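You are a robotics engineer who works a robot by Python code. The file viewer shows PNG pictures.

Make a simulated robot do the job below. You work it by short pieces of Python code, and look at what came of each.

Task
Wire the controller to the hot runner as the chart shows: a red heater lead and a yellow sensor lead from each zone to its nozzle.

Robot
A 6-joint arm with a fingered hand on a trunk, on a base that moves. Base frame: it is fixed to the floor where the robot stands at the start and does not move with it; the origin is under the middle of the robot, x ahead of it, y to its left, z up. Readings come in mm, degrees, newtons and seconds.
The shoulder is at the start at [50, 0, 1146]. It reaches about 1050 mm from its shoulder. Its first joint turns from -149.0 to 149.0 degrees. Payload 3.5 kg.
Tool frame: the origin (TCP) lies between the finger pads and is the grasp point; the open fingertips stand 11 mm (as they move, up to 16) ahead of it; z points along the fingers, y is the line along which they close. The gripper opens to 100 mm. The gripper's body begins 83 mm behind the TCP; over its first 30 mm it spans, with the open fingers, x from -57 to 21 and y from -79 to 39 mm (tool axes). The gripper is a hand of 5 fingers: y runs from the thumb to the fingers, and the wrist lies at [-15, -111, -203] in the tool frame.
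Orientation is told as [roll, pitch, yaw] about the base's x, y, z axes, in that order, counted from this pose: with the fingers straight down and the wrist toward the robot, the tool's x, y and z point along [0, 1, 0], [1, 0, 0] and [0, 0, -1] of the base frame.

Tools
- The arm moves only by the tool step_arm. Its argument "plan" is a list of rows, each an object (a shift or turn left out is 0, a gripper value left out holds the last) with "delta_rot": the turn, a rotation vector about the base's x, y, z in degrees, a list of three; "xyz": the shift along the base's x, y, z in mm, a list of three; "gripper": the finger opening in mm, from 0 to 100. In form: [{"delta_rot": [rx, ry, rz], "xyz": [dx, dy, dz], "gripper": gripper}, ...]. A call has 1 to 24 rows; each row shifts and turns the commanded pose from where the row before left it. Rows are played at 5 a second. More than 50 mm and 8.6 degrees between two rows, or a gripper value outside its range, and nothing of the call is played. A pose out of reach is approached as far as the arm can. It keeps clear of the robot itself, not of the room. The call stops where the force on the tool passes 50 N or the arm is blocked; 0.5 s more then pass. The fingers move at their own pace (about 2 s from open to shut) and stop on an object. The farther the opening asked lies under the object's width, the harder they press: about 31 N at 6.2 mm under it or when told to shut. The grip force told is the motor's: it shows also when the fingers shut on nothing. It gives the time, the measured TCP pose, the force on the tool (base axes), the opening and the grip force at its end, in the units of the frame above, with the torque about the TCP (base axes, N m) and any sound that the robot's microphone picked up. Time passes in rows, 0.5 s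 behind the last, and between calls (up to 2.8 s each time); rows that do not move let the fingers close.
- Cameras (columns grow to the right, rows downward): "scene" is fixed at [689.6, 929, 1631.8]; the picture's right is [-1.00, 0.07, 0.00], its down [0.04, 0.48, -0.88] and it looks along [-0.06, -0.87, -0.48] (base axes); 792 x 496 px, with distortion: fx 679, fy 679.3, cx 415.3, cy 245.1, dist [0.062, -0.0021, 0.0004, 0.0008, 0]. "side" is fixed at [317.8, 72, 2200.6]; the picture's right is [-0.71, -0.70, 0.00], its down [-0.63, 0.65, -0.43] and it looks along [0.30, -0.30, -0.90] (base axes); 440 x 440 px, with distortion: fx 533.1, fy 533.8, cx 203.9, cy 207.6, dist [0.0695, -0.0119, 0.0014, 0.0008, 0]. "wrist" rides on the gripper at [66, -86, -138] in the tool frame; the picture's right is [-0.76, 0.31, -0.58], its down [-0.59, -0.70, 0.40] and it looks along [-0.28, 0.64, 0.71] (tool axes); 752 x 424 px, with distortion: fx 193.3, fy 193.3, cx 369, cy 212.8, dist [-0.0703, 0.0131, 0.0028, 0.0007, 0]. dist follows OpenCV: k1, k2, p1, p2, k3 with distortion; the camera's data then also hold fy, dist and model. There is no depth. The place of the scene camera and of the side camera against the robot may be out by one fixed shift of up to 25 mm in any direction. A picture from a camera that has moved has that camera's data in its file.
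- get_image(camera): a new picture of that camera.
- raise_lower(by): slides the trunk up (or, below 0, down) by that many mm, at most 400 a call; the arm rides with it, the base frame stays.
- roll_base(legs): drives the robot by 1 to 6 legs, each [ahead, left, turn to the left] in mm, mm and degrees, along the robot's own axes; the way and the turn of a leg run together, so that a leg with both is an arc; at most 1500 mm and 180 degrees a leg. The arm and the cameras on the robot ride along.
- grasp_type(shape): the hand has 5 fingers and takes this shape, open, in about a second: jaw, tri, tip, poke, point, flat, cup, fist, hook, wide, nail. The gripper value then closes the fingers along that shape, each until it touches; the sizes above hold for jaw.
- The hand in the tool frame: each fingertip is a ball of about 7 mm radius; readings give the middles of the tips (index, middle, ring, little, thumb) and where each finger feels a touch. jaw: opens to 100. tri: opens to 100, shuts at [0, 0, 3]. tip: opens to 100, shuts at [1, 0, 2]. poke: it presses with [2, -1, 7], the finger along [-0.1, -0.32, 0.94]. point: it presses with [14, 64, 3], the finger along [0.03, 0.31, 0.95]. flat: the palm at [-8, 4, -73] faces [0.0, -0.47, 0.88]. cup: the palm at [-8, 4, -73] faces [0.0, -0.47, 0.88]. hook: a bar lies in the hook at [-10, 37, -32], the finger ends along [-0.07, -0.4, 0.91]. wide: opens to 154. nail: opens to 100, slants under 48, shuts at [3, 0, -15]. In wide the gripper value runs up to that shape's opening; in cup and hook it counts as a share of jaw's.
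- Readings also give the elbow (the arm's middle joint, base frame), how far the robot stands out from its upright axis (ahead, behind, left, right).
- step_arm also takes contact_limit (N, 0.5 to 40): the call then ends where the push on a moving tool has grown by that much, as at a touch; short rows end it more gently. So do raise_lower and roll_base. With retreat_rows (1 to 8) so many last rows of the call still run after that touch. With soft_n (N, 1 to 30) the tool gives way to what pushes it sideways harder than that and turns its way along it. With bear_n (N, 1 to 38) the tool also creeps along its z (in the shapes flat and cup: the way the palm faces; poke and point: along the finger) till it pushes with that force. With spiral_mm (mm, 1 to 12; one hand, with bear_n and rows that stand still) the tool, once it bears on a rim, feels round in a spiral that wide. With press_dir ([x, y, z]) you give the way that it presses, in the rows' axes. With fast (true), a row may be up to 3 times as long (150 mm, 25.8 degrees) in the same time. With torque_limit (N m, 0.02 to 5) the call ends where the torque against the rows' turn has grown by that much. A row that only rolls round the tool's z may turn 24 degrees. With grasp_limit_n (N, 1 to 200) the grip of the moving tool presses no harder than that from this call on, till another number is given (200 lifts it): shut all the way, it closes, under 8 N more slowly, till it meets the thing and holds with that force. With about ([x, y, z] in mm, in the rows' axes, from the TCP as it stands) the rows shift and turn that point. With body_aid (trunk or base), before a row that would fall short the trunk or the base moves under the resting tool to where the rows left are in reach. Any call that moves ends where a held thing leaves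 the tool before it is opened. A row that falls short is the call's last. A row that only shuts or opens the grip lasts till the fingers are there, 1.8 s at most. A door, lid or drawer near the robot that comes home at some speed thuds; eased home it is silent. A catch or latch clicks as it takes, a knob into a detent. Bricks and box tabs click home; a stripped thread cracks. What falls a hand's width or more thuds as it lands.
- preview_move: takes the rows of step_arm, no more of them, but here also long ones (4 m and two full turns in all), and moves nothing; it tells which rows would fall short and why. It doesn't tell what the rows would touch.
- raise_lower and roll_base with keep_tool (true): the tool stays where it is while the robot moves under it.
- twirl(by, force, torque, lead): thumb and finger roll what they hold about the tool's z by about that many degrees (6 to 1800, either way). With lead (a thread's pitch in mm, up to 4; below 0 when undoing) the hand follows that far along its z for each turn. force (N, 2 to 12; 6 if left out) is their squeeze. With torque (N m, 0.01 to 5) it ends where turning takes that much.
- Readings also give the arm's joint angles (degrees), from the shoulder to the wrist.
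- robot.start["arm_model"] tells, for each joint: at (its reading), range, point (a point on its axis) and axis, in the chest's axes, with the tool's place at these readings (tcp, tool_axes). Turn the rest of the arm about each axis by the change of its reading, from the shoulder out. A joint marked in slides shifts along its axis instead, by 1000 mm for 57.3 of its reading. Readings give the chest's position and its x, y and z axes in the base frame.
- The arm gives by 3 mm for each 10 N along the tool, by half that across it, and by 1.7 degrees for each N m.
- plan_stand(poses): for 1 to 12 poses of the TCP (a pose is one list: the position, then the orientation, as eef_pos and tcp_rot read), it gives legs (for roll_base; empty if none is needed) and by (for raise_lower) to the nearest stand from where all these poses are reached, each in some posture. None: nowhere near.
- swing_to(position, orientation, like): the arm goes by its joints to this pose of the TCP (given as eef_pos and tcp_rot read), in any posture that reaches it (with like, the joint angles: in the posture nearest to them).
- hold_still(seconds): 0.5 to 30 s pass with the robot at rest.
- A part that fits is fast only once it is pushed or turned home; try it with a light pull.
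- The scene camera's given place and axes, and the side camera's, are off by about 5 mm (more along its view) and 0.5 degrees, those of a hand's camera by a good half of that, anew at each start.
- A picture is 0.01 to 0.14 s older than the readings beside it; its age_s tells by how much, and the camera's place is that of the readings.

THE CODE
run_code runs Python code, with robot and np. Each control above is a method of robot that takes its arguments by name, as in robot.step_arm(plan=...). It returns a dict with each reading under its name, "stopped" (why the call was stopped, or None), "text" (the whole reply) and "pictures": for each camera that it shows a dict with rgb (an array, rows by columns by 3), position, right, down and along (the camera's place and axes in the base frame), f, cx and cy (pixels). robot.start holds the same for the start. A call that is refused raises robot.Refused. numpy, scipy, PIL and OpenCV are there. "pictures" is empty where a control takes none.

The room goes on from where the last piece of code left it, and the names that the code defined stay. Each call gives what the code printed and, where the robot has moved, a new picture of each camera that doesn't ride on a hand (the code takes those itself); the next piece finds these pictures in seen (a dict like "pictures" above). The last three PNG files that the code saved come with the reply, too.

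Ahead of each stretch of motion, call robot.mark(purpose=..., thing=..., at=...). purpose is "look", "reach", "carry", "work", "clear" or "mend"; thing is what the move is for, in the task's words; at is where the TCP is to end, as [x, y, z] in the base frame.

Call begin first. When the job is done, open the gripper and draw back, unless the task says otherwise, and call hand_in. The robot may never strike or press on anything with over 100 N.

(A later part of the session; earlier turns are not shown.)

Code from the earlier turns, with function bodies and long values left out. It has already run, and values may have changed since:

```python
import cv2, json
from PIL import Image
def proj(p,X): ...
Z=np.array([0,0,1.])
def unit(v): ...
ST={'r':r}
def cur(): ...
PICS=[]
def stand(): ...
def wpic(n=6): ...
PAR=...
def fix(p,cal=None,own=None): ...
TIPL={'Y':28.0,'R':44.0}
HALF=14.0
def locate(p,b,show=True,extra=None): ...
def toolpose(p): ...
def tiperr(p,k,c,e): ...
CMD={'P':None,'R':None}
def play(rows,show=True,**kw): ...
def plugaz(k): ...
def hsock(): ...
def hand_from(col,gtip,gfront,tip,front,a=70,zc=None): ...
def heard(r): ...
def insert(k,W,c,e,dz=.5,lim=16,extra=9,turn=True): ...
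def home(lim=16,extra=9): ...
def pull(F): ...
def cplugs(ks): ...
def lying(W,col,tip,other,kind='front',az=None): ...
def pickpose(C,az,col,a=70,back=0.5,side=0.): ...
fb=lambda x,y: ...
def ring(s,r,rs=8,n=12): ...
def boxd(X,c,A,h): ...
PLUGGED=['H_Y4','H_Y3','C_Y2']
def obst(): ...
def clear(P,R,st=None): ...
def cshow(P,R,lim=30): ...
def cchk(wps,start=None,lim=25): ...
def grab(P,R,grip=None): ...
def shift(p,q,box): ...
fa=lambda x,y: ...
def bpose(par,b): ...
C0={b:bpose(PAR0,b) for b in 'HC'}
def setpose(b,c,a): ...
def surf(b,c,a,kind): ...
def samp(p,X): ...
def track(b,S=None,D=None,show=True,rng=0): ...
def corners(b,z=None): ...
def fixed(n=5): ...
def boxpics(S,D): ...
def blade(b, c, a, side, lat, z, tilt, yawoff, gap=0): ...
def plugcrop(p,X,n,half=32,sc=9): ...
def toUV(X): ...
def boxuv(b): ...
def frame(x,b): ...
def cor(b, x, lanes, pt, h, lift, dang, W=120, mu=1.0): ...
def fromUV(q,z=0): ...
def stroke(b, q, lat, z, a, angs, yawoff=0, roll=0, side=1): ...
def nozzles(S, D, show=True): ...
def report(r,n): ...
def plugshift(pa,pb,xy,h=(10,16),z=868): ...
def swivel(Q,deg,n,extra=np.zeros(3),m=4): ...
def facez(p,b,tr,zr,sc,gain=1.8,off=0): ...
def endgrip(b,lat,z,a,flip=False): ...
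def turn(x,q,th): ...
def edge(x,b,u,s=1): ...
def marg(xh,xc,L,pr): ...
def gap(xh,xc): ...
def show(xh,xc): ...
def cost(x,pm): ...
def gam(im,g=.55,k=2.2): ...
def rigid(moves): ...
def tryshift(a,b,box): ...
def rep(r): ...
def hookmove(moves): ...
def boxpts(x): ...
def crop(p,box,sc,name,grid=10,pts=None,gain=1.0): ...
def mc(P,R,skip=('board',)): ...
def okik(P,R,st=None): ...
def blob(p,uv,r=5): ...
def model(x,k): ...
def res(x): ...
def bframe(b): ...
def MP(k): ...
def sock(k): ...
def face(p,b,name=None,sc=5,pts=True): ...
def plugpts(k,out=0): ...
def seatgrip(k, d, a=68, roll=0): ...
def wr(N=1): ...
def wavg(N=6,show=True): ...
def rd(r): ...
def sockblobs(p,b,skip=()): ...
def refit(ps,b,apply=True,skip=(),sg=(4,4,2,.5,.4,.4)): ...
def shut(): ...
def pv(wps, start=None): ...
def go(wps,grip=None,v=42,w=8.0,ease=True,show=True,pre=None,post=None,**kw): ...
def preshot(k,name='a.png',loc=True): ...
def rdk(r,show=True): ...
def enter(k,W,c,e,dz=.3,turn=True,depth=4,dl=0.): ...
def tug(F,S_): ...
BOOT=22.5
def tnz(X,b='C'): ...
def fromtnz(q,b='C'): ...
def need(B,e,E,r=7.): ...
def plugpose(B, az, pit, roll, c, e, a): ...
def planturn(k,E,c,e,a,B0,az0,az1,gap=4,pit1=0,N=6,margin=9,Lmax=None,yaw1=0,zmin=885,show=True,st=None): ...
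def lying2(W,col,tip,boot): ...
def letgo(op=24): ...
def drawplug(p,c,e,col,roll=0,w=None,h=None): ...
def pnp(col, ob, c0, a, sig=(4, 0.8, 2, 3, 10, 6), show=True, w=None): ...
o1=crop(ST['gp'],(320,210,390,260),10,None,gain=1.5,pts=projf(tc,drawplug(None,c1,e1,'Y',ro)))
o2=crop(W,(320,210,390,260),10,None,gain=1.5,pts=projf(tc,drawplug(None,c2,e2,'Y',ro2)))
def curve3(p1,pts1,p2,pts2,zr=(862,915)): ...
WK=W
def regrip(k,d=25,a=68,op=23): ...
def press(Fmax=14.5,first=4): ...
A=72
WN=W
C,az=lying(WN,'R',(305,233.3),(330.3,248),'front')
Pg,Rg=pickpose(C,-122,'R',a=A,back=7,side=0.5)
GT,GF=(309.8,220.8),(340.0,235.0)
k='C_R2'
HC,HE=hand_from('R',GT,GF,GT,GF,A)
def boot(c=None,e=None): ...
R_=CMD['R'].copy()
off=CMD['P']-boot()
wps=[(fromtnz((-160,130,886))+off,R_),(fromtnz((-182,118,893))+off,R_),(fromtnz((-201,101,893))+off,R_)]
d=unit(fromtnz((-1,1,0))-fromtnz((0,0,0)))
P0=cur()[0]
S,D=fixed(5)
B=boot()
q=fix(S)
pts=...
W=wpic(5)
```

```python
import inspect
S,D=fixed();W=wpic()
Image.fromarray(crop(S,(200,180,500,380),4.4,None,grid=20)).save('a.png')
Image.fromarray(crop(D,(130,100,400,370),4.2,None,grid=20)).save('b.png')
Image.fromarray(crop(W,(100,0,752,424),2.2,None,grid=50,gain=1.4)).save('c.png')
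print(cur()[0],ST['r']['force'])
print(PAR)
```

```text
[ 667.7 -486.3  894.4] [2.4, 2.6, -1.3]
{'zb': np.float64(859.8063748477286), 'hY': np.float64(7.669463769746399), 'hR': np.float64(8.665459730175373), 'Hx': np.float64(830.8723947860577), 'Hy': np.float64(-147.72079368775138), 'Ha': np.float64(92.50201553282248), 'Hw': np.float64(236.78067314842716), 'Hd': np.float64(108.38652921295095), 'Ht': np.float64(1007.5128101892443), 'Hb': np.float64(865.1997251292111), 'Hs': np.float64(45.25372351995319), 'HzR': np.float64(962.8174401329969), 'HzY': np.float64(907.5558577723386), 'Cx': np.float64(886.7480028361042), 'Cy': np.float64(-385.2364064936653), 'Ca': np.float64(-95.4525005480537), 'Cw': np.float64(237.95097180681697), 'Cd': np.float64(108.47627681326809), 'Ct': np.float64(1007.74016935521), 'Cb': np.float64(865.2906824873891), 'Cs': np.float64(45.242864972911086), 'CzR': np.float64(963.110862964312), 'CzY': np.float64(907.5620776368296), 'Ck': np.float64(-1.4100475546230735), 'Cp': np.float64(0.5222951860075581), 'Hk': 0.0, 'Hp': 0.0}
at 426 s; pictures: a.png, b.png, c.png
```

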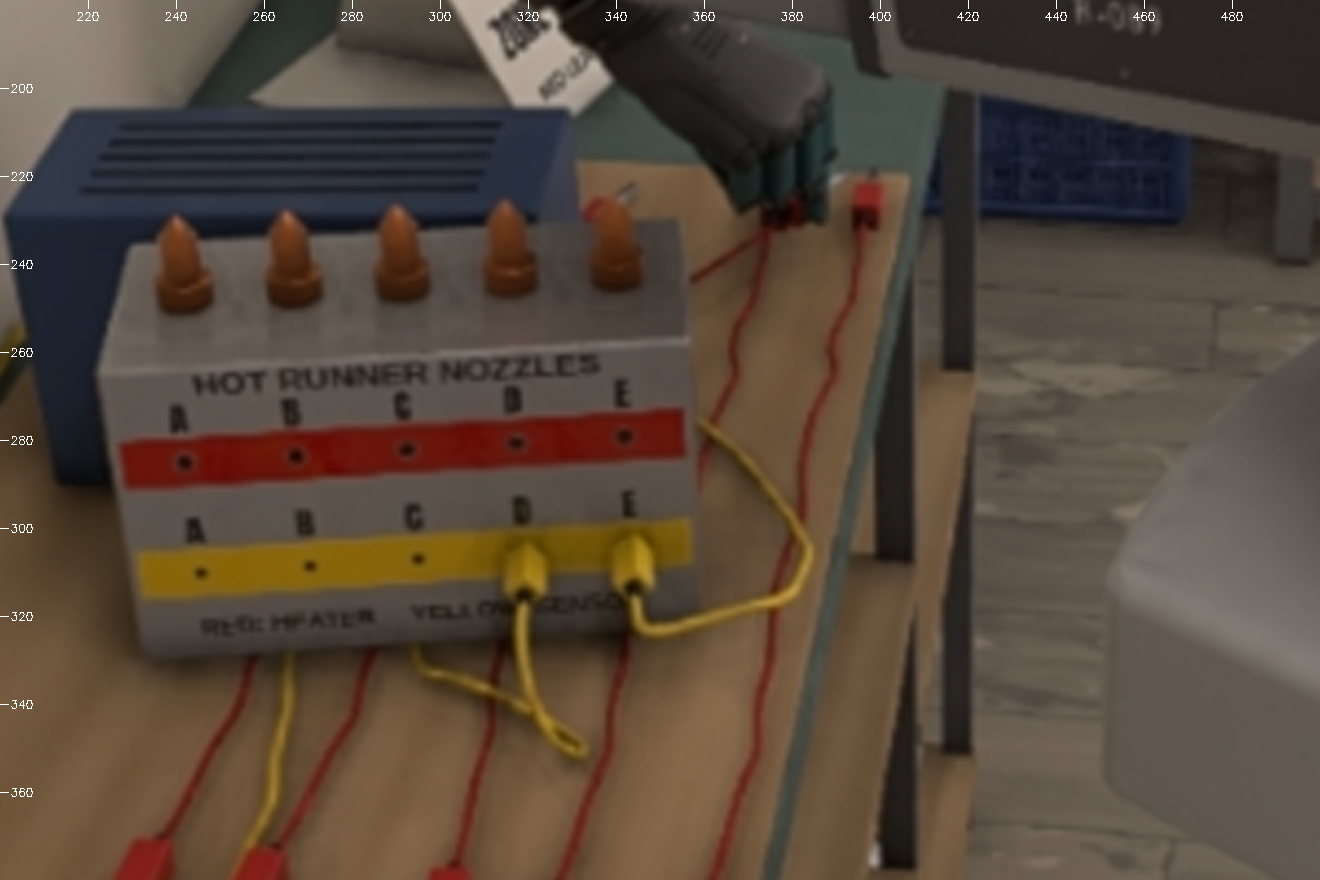

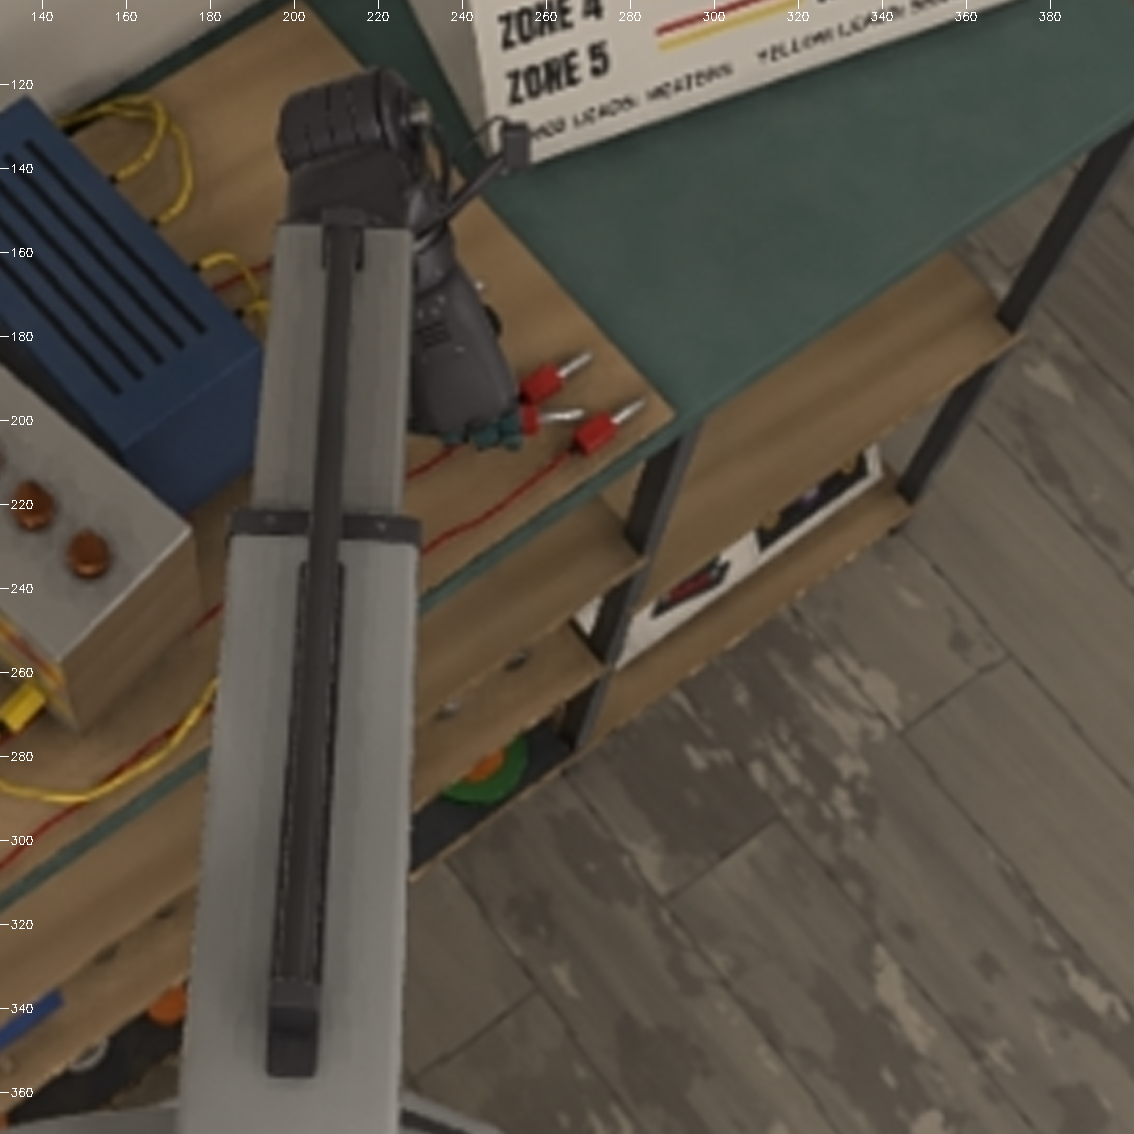

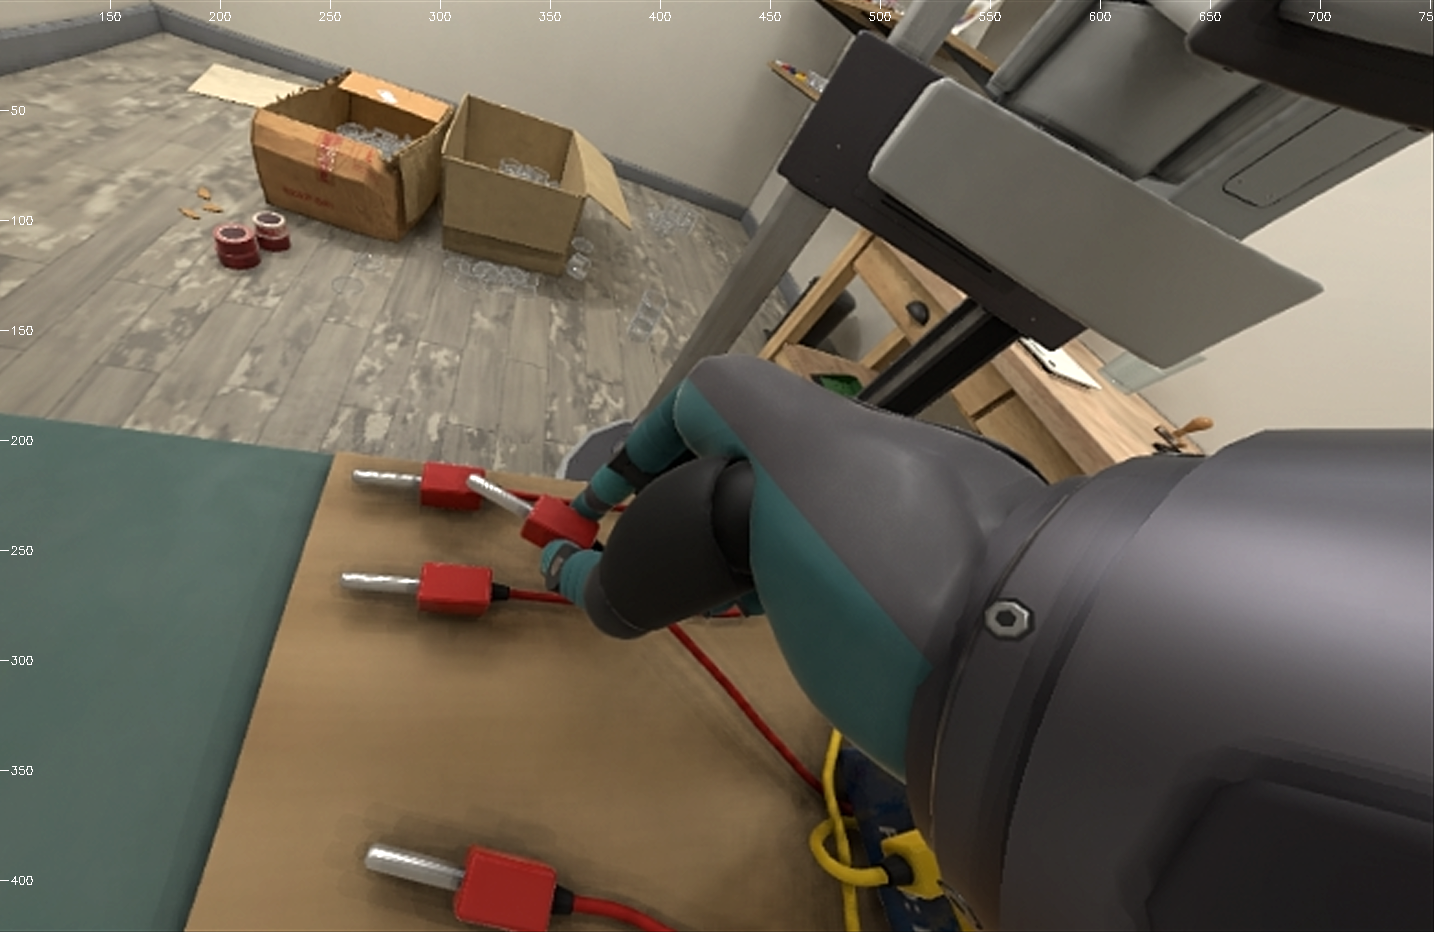

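```python
print(C0, len(PICS))
Xc=fromtnz([-100,0,864])
for i,p in enumerate(PICS):
    if i<len(PICS)-45: continue
    q=fix(p);uv=proj(q,Xc).ravel();print(i,tnz(q['position']).round(),uv.round(),round(np.linalg.norm(q['position']-Xc)))
```

```text
{'H': (array([ 835.4, -189.6,    0. ]), np.float64(90.51262680730333)), 'C': (array([ 870.5, -367.3,    0. ]), np.float64(-114.55846383388872))} 115
70 [  27.  127. 1035.] [ 661279. -292077.] 248
71 [  28.  128. 1002.] [ 9065. -3342.] 227
72 [ 114.  144. 1024.] [470. 260.] 304
73 [ -60.  130. 1056.] [133. 242.] 235
74 [ -62.  175. 1020.] [208. 135.] 238
75 [   5.    3. 1058.] [ 79. 676.] 221
76 [   6.  -23. 1061.] [170. 647.] 225
77 [   3.   13. 1064.] [200. 622.] 226
78 [   2.   23. 1060.] [141. 629.] 222
79 [   0.   17. 1060.] [160. 622.] 221
80 [   1.   13. 1059.] [159. 645.] 220
81 [  -1.   12. 1059.] [170. 629.] 219
82 [  -2.    8. 1058.] [184. 625.] 217
83 [   1.   13. 1058.] [163. 641.] 219
84 [  24.   61. 1033.] [ 456764. -369411.] 218
85 [ 34.  58. 996.] [ 2742. -1921.] 197
86 [ 35.  58. 993.] [ 2022. -1287.] 196
87 [  46.   51. 1008.] [ 23643449. -24148127.] 211
88 [  59.   47. 1011.] [ 4.9e+11 -6.4e+11] 222
89 [ 115.  133. 1020.] [463. 254.] 297
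90 [ -57.  147. 1055.] [172. 197.] 245
91 [ -56.  148. 1051.] [174. 195.] 242
92 [ -58.  155. 1022.] [162. 171.] 225
93 [ -39.   17. 1064.] [205. 437.] 209
94 [ -45.   -9. 1063.] [245. 436.] 206
95 [  48.  123. 1049.] [424. 281.] 267
96 [  49.  121. 1017.] [442. 273.] 246
97 [  49.  125. 1034.] [434. 278.] 258
98 [-180.    6. 1060.] [317. 254.] 211
99 [-184.   -3. 1058.] [326. 253.] 211
100 [-182.   -3. 1064.] [325. 258.] 216
101 [-182.   -7. 1063.] [328. 258.] 216
102 [-183.  -25. 1062.] [326. 258.] 216
103 [-176.   20. 1063.] [326. 264.] 214
104 [-182.   16. 1062.] [332. 263.] 215
105 [  21.  159. 1048.] [447. 271.] 271
106 [  18.  160. 1021.] [462. 262.] 253
107 [-138.   12. 1060.] [285. 288.] 200
108 [-141.   -7. 1061.] [308. 297.] 201
109 [ -92.   38. 1108.] [250. 388.] 247
110 [ -88.  199. 1052.] [481. 316.] 274
111 [ -93.  204. 1022.] [504. 308.] 258
112 [-140.  174. 1046.] [485. 367.] 255
113 [-140.  174. 1046.] [485. 367.] 255
114 [-140.  174. 1046.] [485. 367.] 255
at 426 s; pictures: none, as the robot has not moved
```

```python
outs=[]
for i in (74,92,96,106,110,111,114,104,108):
    p=PICS[i];uv=proj(fix(p),Xc).ravel();u,v=int(uv[0]),int(uv[1]);v=min(v,424-36)
    pts=proj(fix(p),np.array([fromtnz([-119,0,859.8]),fromtnz([-60,0,859.8]),fromtnz([-119,-108,859.8])]))
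    o=crop(p,(u-48,v-36,u+48,v+36),5,None,gain=2.2,pts=pts);cv2.putText(o,str(i),(200,40),0,1,(255,255,0));outs.append(o)
Image.fromarray(np.vstack([np.hstack(outs[j:j+3]) for j in (0,3,6)])).save('a.png')
```

```text
at 426 s; pictures: a.png
```

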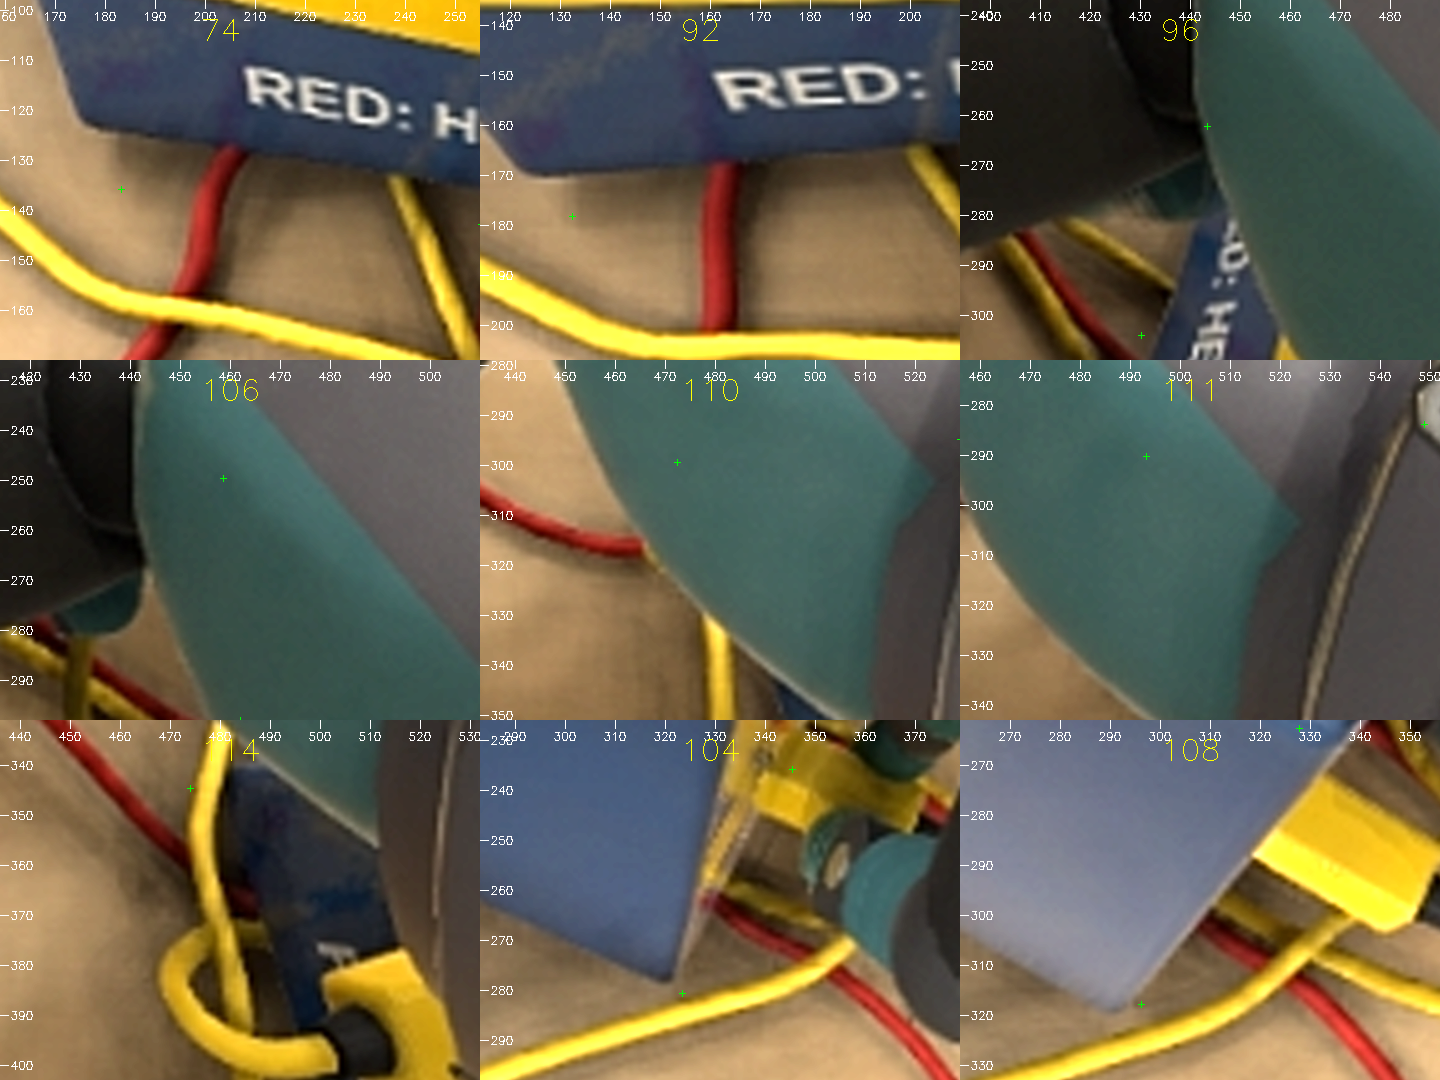

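```python
print(HALF,BOOT,TIPL,PLUGGED,HC,HE,A,stand())
k='C_R0';E=fromtnz([-100,0,863])
HC2,HE2=hand_from('R',GT,GF,(312.5,217),(341,234),A)
w=planturn(k,E,HC,HE,A,boot(),-122,84.5,gap=9,N=7,Lmax=138,zmin=925)
print(cchk(w[1:]),pv(w[1:]))
```

```text
14.0 22.5 {'Y': 28.0, 'R': 44.0} ['H_Y4', 'H_Y3', 'C_Y2', 'C_Y4', 'C_Y3', 'C_Y0', 'C_Y1'] [5.6 4.5 4.7] [ 1.  -0.   0.3] 72 (341.2, 41.7, -44.07223062507873, 1204.0)
c0 [5.5 4.8 5.1] len 30.0 finger mid y 4.95
fwd,lat,up,yaw,pitch [-0.2  0.1  0.1  4.5  1.1] res [ 0.1  0.4 -0.2 -0.6] c [5.3 5.  5. ] tip [47.3  8.4 17.8]
az -122 boot [-206.  105.  892.] pit 0 roll 0 need 152 board 23 [   5.   79.  657.  -26. -111.  167.]
az  -96 boot [-180.   93.  925.] pit -1 roll 1 need 138 C 33 [  -0.   82.  617.  -33. -103.  147.]
az  -70 boot [-157.   85.  947.] pit -3 roll 2 need 135 C 35 [ -3.  84. 575. -37. -91. 127.]
az  -45 boot [-138.   80.  961.] pit -4 roll 3 need 136 C 42 [ -3.  86. 537. -36. -78. 105.]
az  -19 boot [-123.   77.  968.] pit -5 roll 4 need 137 C 33 [ -1.  86. 509. -29. -65.  79.]
az    7 boot [-111.   75.  971.] pit -5 roll 5 need 138 C 27 [  3.  87. 495. -13. -54.  47.]
az   33 boot [-102.   74.  970.] pit -4 roll 4 need 138 C 29 [  8.  86. 498.  10. -52.   7.]
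az   59 boot [-95.  75. 968.] pit -2 roll 2 need 138 C 14 [ 13.  86. 529.  30. -61. -29.]
az   84 boot [-90.  76. 965.] pit 0 roll 0 need 137 C 8 [ 16.  85. 586.  40. -78. -54.]
rows 27 ok min [  -3.6   79.4  493.1  -37.3 -110.8  -54.2] max [ 15.9  86.7 655.7  40.4 -51.1 166.8]
clearance {}
True (True, 'every row is in reach')
at 426 s; pictures: scene, side
```

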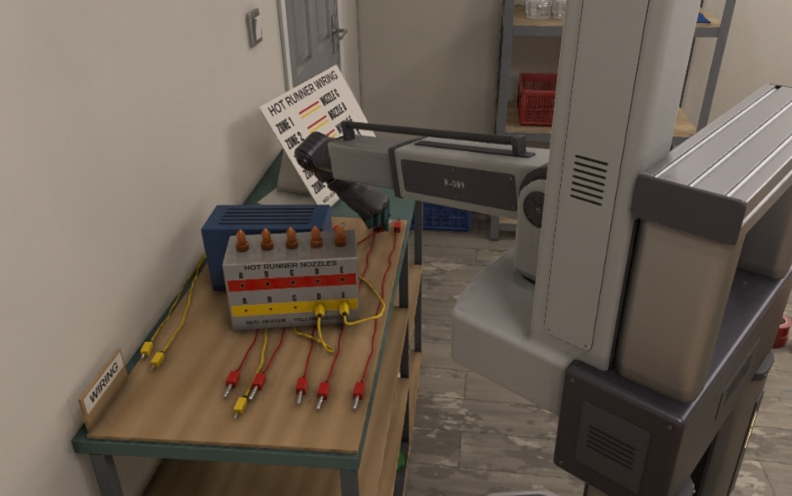

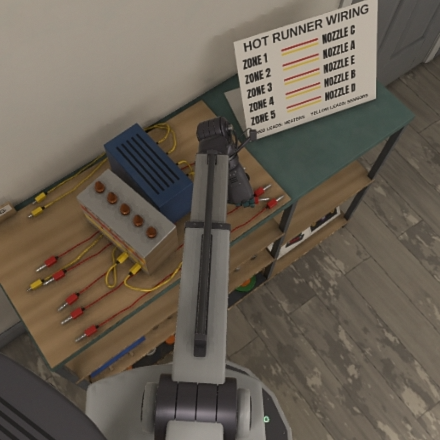

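```python
w=planturn(k,E,HC2,HE2,A,boot(),-122,84.5,gap=7,N=7,Lmax=138,zmin=925,show=False)
robot.mark(purpose='carry',thing='red heater plug to controller zone 1',at=w[-1][0].tolist())
r=go(w[1:])
W=preshot(k)
```

```text
t 429.1 pos [771.1, -452.2, 972.7] rpy [12.6, 4.1, -106.3] F [0.2, -0.3, -1.0] w 10.0 14.7 q [-0.4, 86.8, 0.0, 1.6, -26.9, -63.3, 74.5]  
    touch: [[2.2, 13.4, 3.7], -, -, -, [1.0, -1.4, 2.9]] | joints allow a turn about the tool's z of: [100.0, -10.0] | stops so far: 1, the hardest at 51 N
t 432.5 pos [786.3, -434.2, 969.6] rpy [16.7, -0.1, -1.1] F [0.2, 0.2, -0.9] w 10.4 14.4 q [15.9, 85.8, 0.0, 6.5, 40.2, -80.2, -58.3]  
    touch: [[0.3, 13.5, 3.2], -, -, -, [1.3, -2.9, 2.3]] | joints allow a turn about the tool's z of: [160.0, -10.0] | stops so far: 1, the hardest at 51 N
own [0.9, -1.36, 0.32, 0.07, -0.0, 0.1] corr 0.61
[[1.2, 16.0, 2.9], [-8.2, -14.4, -48.9], [-22.5, -18.8, -56.7], [-32.5, -16.7, -64.2], [0.7, -8.4, 3.2]]
at 432 s; pictures: scene, side, a.png
```

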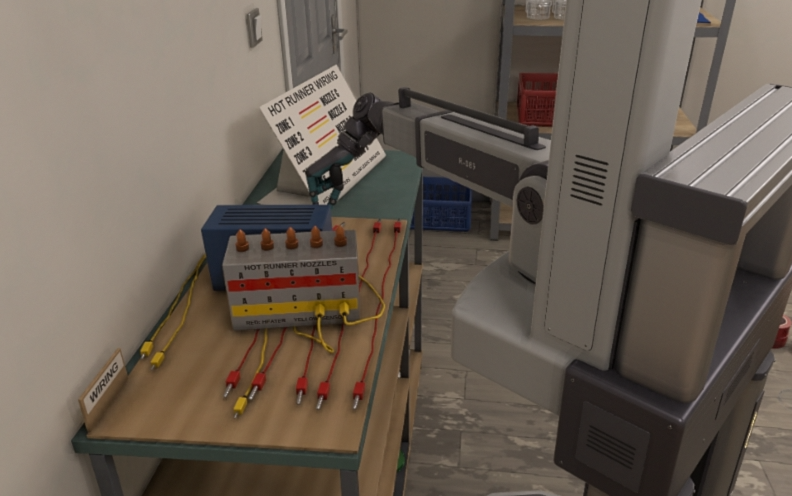

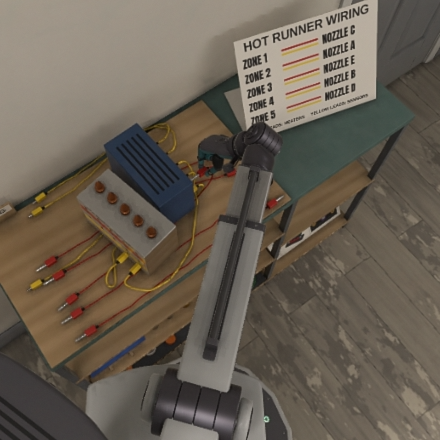

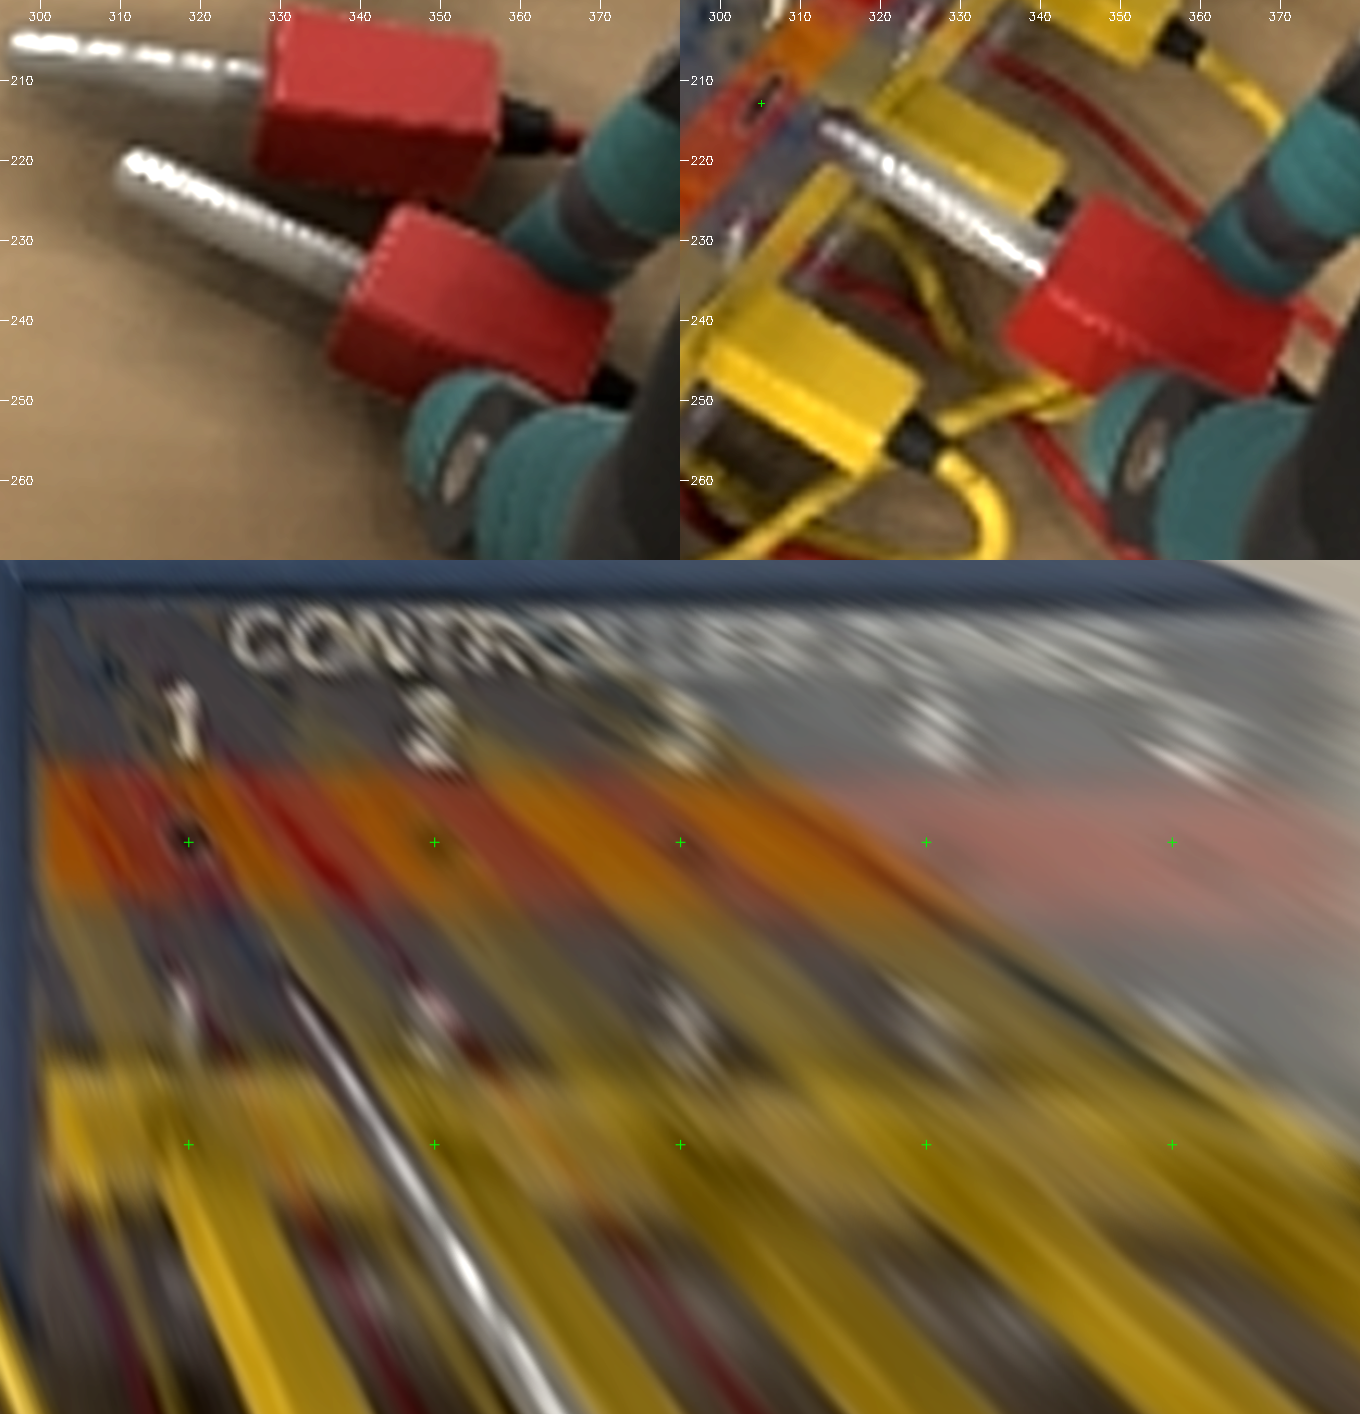

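```python
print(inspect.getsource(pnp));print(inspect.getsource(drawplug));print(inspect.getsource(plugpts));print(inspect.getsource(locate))
o1=crop(ST['gp'],(302,205,382,260),14,None,grid=5,gain=1.5);o2=crop(W,(302,205,382,260),14,None,grid=5,gain=1.5)
Image.fromarray(np.vstack([o1,o2])).save('a.png')
HC2,HE2=hand_from('R',GT,GF,(312.3,215.5),(341,233.5),A);tiperr(W,k,HC2,HE2)
```

```text
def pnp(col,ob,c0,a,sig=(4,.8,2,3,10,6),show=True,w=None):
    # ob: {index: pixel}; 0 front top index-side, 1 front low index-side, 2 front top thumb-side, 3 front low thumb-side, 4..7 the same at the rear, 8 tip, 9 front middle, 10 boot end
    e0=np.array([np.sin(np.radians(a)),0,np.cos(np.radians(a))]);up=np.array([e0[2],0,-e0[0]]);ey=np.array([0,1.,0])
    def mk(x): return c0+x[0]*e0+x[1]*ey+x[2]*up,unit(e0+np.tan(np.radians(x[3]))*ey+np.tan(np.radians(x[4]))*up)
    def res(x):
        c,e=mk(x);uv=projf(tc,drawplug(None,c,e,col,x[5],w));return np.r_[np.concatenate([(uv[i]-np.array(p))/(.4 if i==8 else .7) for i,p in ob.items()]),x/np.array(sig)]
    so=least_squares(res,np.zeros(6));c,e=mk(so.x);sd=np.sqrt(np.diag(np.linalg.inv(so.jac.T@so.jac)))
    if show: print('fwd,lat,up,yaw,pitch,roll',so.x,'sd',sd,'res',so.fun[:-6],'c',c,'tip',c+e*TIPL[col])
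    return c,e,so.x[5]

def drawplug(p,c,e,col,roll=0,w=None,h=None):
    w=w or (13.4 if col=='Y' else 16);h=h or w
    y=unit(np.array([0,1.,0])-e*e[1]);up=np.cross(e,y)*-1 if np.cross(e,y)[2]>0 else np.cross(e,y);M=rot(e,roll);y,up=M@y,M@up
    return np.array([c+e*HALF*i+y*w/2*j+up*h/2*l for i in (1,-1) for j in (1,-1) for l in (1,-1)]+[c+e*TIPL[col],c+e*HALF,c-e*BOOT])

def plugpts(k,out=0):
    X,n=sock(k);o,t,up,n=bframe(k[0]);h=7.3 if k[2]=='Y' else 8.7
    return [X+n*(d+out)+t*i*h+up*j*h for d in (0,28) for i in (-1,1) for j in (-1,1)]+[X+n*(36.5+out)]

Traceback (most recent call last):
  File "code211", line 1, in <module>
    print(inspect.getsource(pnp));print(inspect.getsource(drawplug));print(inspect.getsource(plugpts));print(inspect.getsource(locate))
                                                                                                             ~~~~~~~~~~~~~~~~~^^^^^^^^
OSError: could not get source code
at 432 s; pictures: none, as the robot has not moved
```

```python
o1=crop(ST['gp'],(302,205,382,260),14,None,grid=5,gain=1.5);o2=crop(W,(302,205,382,260),14,None,grid=5,gain=1.5)
Image.fromarray(np.vstack([o1,o2])).save('a.png')
HC2,HE2=hand_from('R',GT,GF,(312.3,215.5),(341,233.5),A);tiperr(W,k,HC2,HE2)
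```

```text
c0 [5.5 4.8 5.1] len 30.0 finger mid y 3.8
fwd,lat,up,yaw,pitch [0.3 0.2 0.3 5.4 1.9] res [ 0.4  0.8 -0.8 -1. ] c [6.1 4.6 4.3] tip [48.2  8.7 16.4]
C_R0 tip: right -0.46 up 2.85 gap 7.71 | axis right 0.9 up 0.9 deg
at 432 s; pictures: a.png
```

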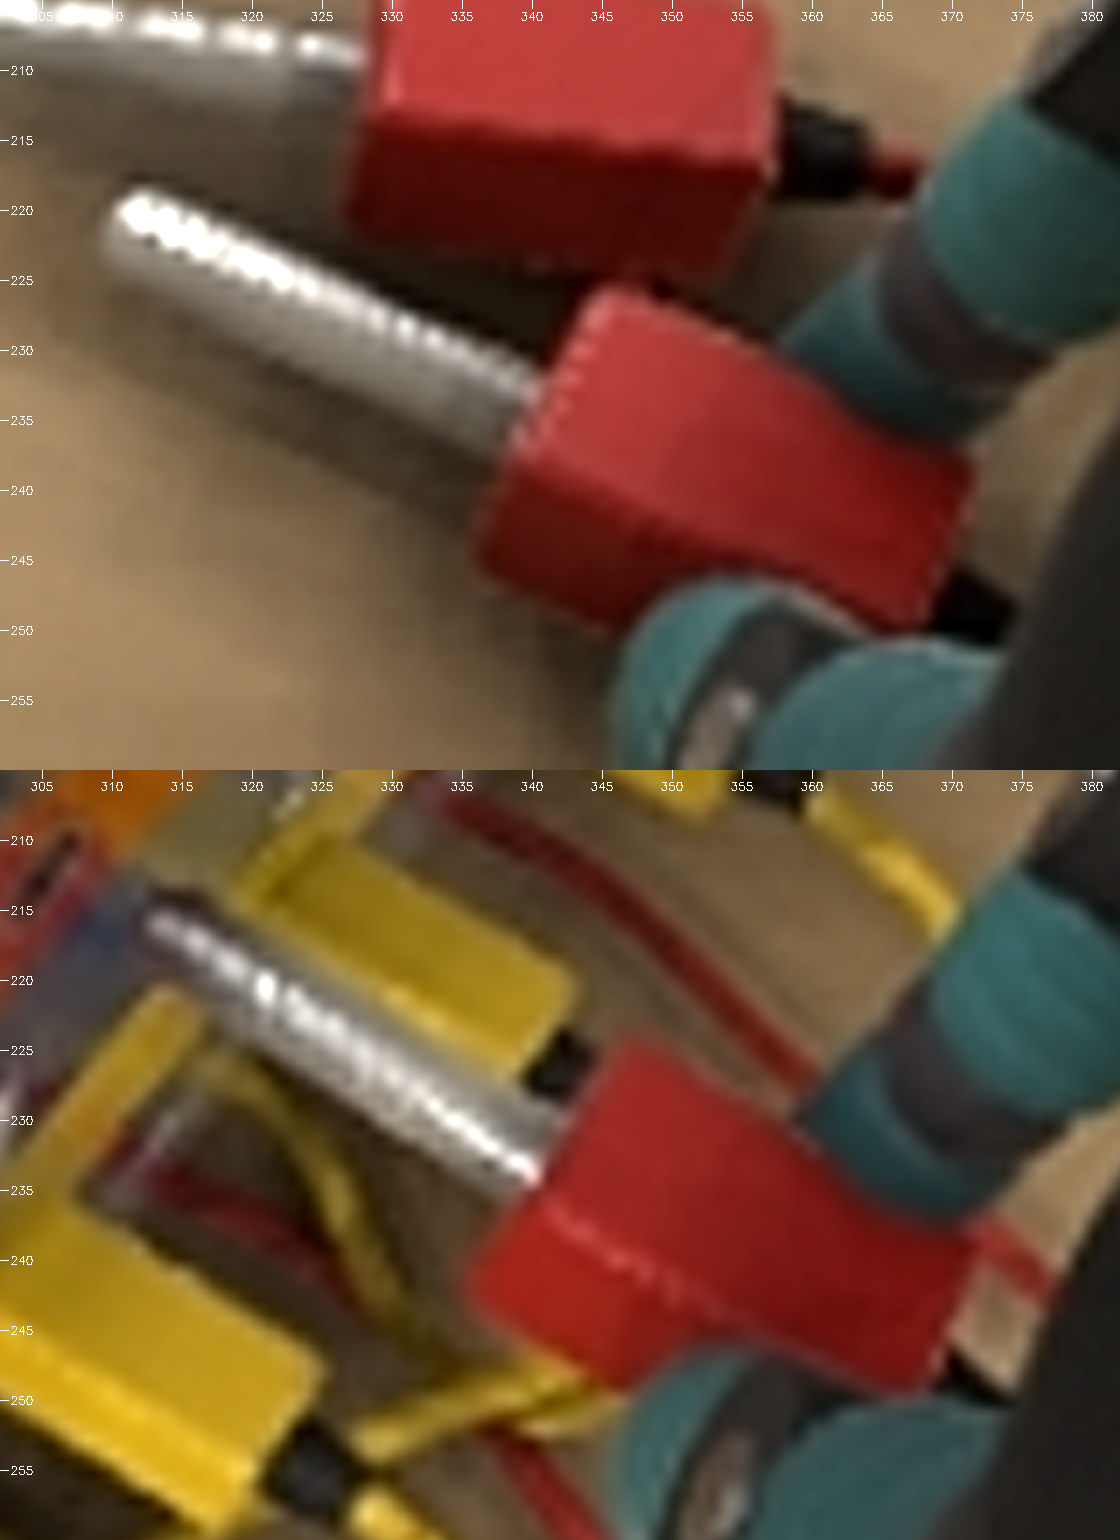

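```python
S,D=fixed(12)
c1,e1,r1=pnp('R',{0:(345,225.2),2:(338.8,237.5),3:(335.3,244.8),4:(372,238),6:(367,250.3),8:(309.5,221.3)},HC,A,sig=(4,.8,1,3,1.5,6))
c2,e2,r2=pnp('R',{0:(346.5,223.3),2:(339.8,235.6),3:(335.2,242.2),4:(372,239),6:(367.5,250),8:(311.5,215)},c1-[0,1,0],A,sig=(2,.8,1,5,10,6))
tiperr(W,k,c2,e2)
P,R=toolpose(W)
pp=np.array([P+R@(c2+e2*44),P+R@(HC2+HE2*44),P+R@(c2+e2*14),MP(k),MP('C_Y0')+sock(k)[1]*28])
uv=proj(fix(D),pp);print(uv)
u,v=uv[0].astype(int)
Image.fromarray(np.hstack([crop(D,(u-14,v-20,u+26,v+20),18,None,grid=5,gain=1.6),crop(D,(u-14,v-20,u+26,v+20),18,None,grid=5,gain=1.6,pts=uv)])).save('a.png')
X,n=sock(k);mir=lambda q:q-2*n*((q-X)@n)
q=np.array([mir(P+R@(c+e*L)) for c,e in ((c2,e2),(HC2,HE2)) for L in (44,30,14)]);uv2=proj(fix(W),q);print(uv2)
Image.fromarray(np.hstack([crop(W,(270,190,325,245),13,None,grid=5,gain=1.8),crop(W,(270,190,325,245),13,None,grid=5,gain=1.8,pts=uv2)])).save('b.png')
```

```text
fwd,lat,up,yaw,pitch,roll [ 0.3  0.3 -1.  -0.5 -0.4  3.1] sd [0.2 0.5 0.8 0.8 1.1 2.5] res [-0.1 -1.7 -1.1 -0.  -1.3  2.2  1.1 -1.3  1.1  1.4  0.3 -0.4] c [5.5 4.8 5.7] tip [47.3  4.3 19.6]
fwd,lat,up,yaw,pitch,roll [0.5 1.5 0.4 2.5 6.9 5.6] sd [0.2 0.5 0.8 1.1 1.8 2.5] res [ 0.6 -1.6 -0.2 -1.1 -2.3  1.7  1.2 -1.1 -0.   2.4  0.1  0.5] c [6.2 5.3 5.5] tip [49.3  7.2 14. ]
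C_R0 tip: right -2.04 up 5.52 gap 7.48 | axis right -2.0 up 5.9 deg
[[189.3 180.5]
 [189.  180.5]
 [197.8 174.4]
 [186.6 182.6]
 [195.4 186.9]]
[[297.2 206.7]
 [284.3 199.4]
 [270.  191.3]
 [297.9 207.1]
 [284.7 199.6]
 [269.7 191.1]]
at 432 s; pictures: a.png, b.png
```

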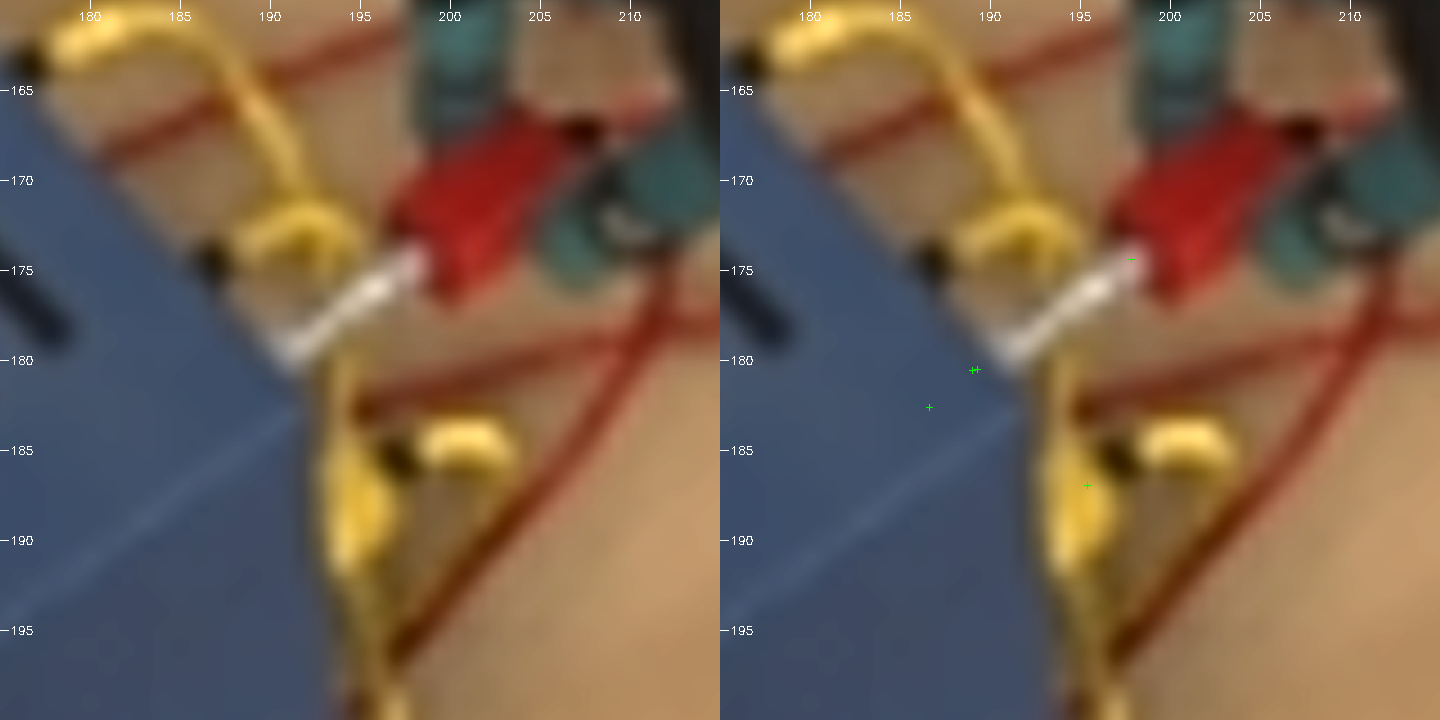

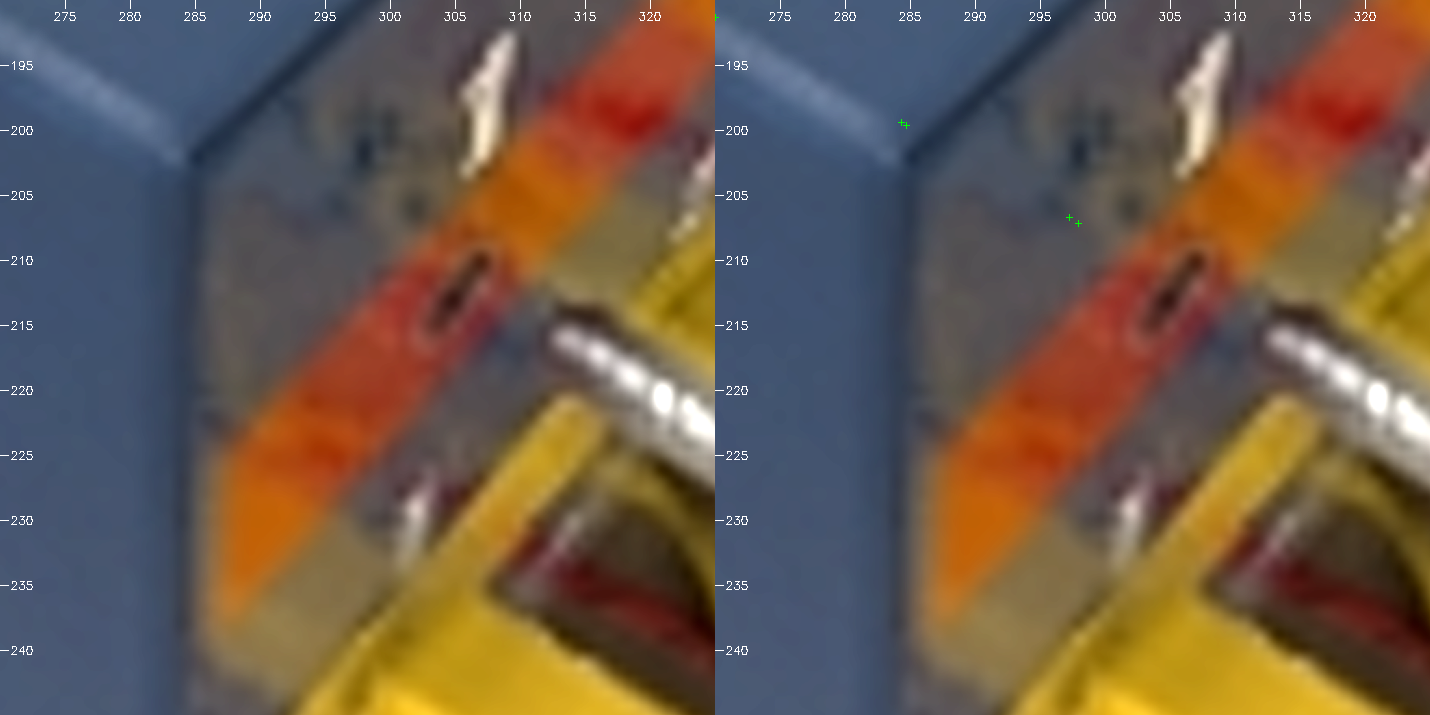

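```python
HC,HE=c2-np.array([0,.1,.3]),unit(e2+np.array([0,.005,.015]))
ok=enter(k,W,HC,HE,dz=0.1,depth=5)
print(ok);W2=wpic(4);Image.fromarray(crop(W2,(285,195,385,270),11,None,gain=1.6)).save('a.png')
```

```text
C_R0 tip: right -1.92 up 5.17 gap 7.51 | axis right -1.7 up 5.0 deg
depth 4.7 axial 0.0 side 0.9 up -0.6 yaw@pin -0.016 tips [0.2, 17.2, 2.9] [0.7, -8.4, 3.2] [] 
True
at 434 s; pictures: scene, side, a.png
```

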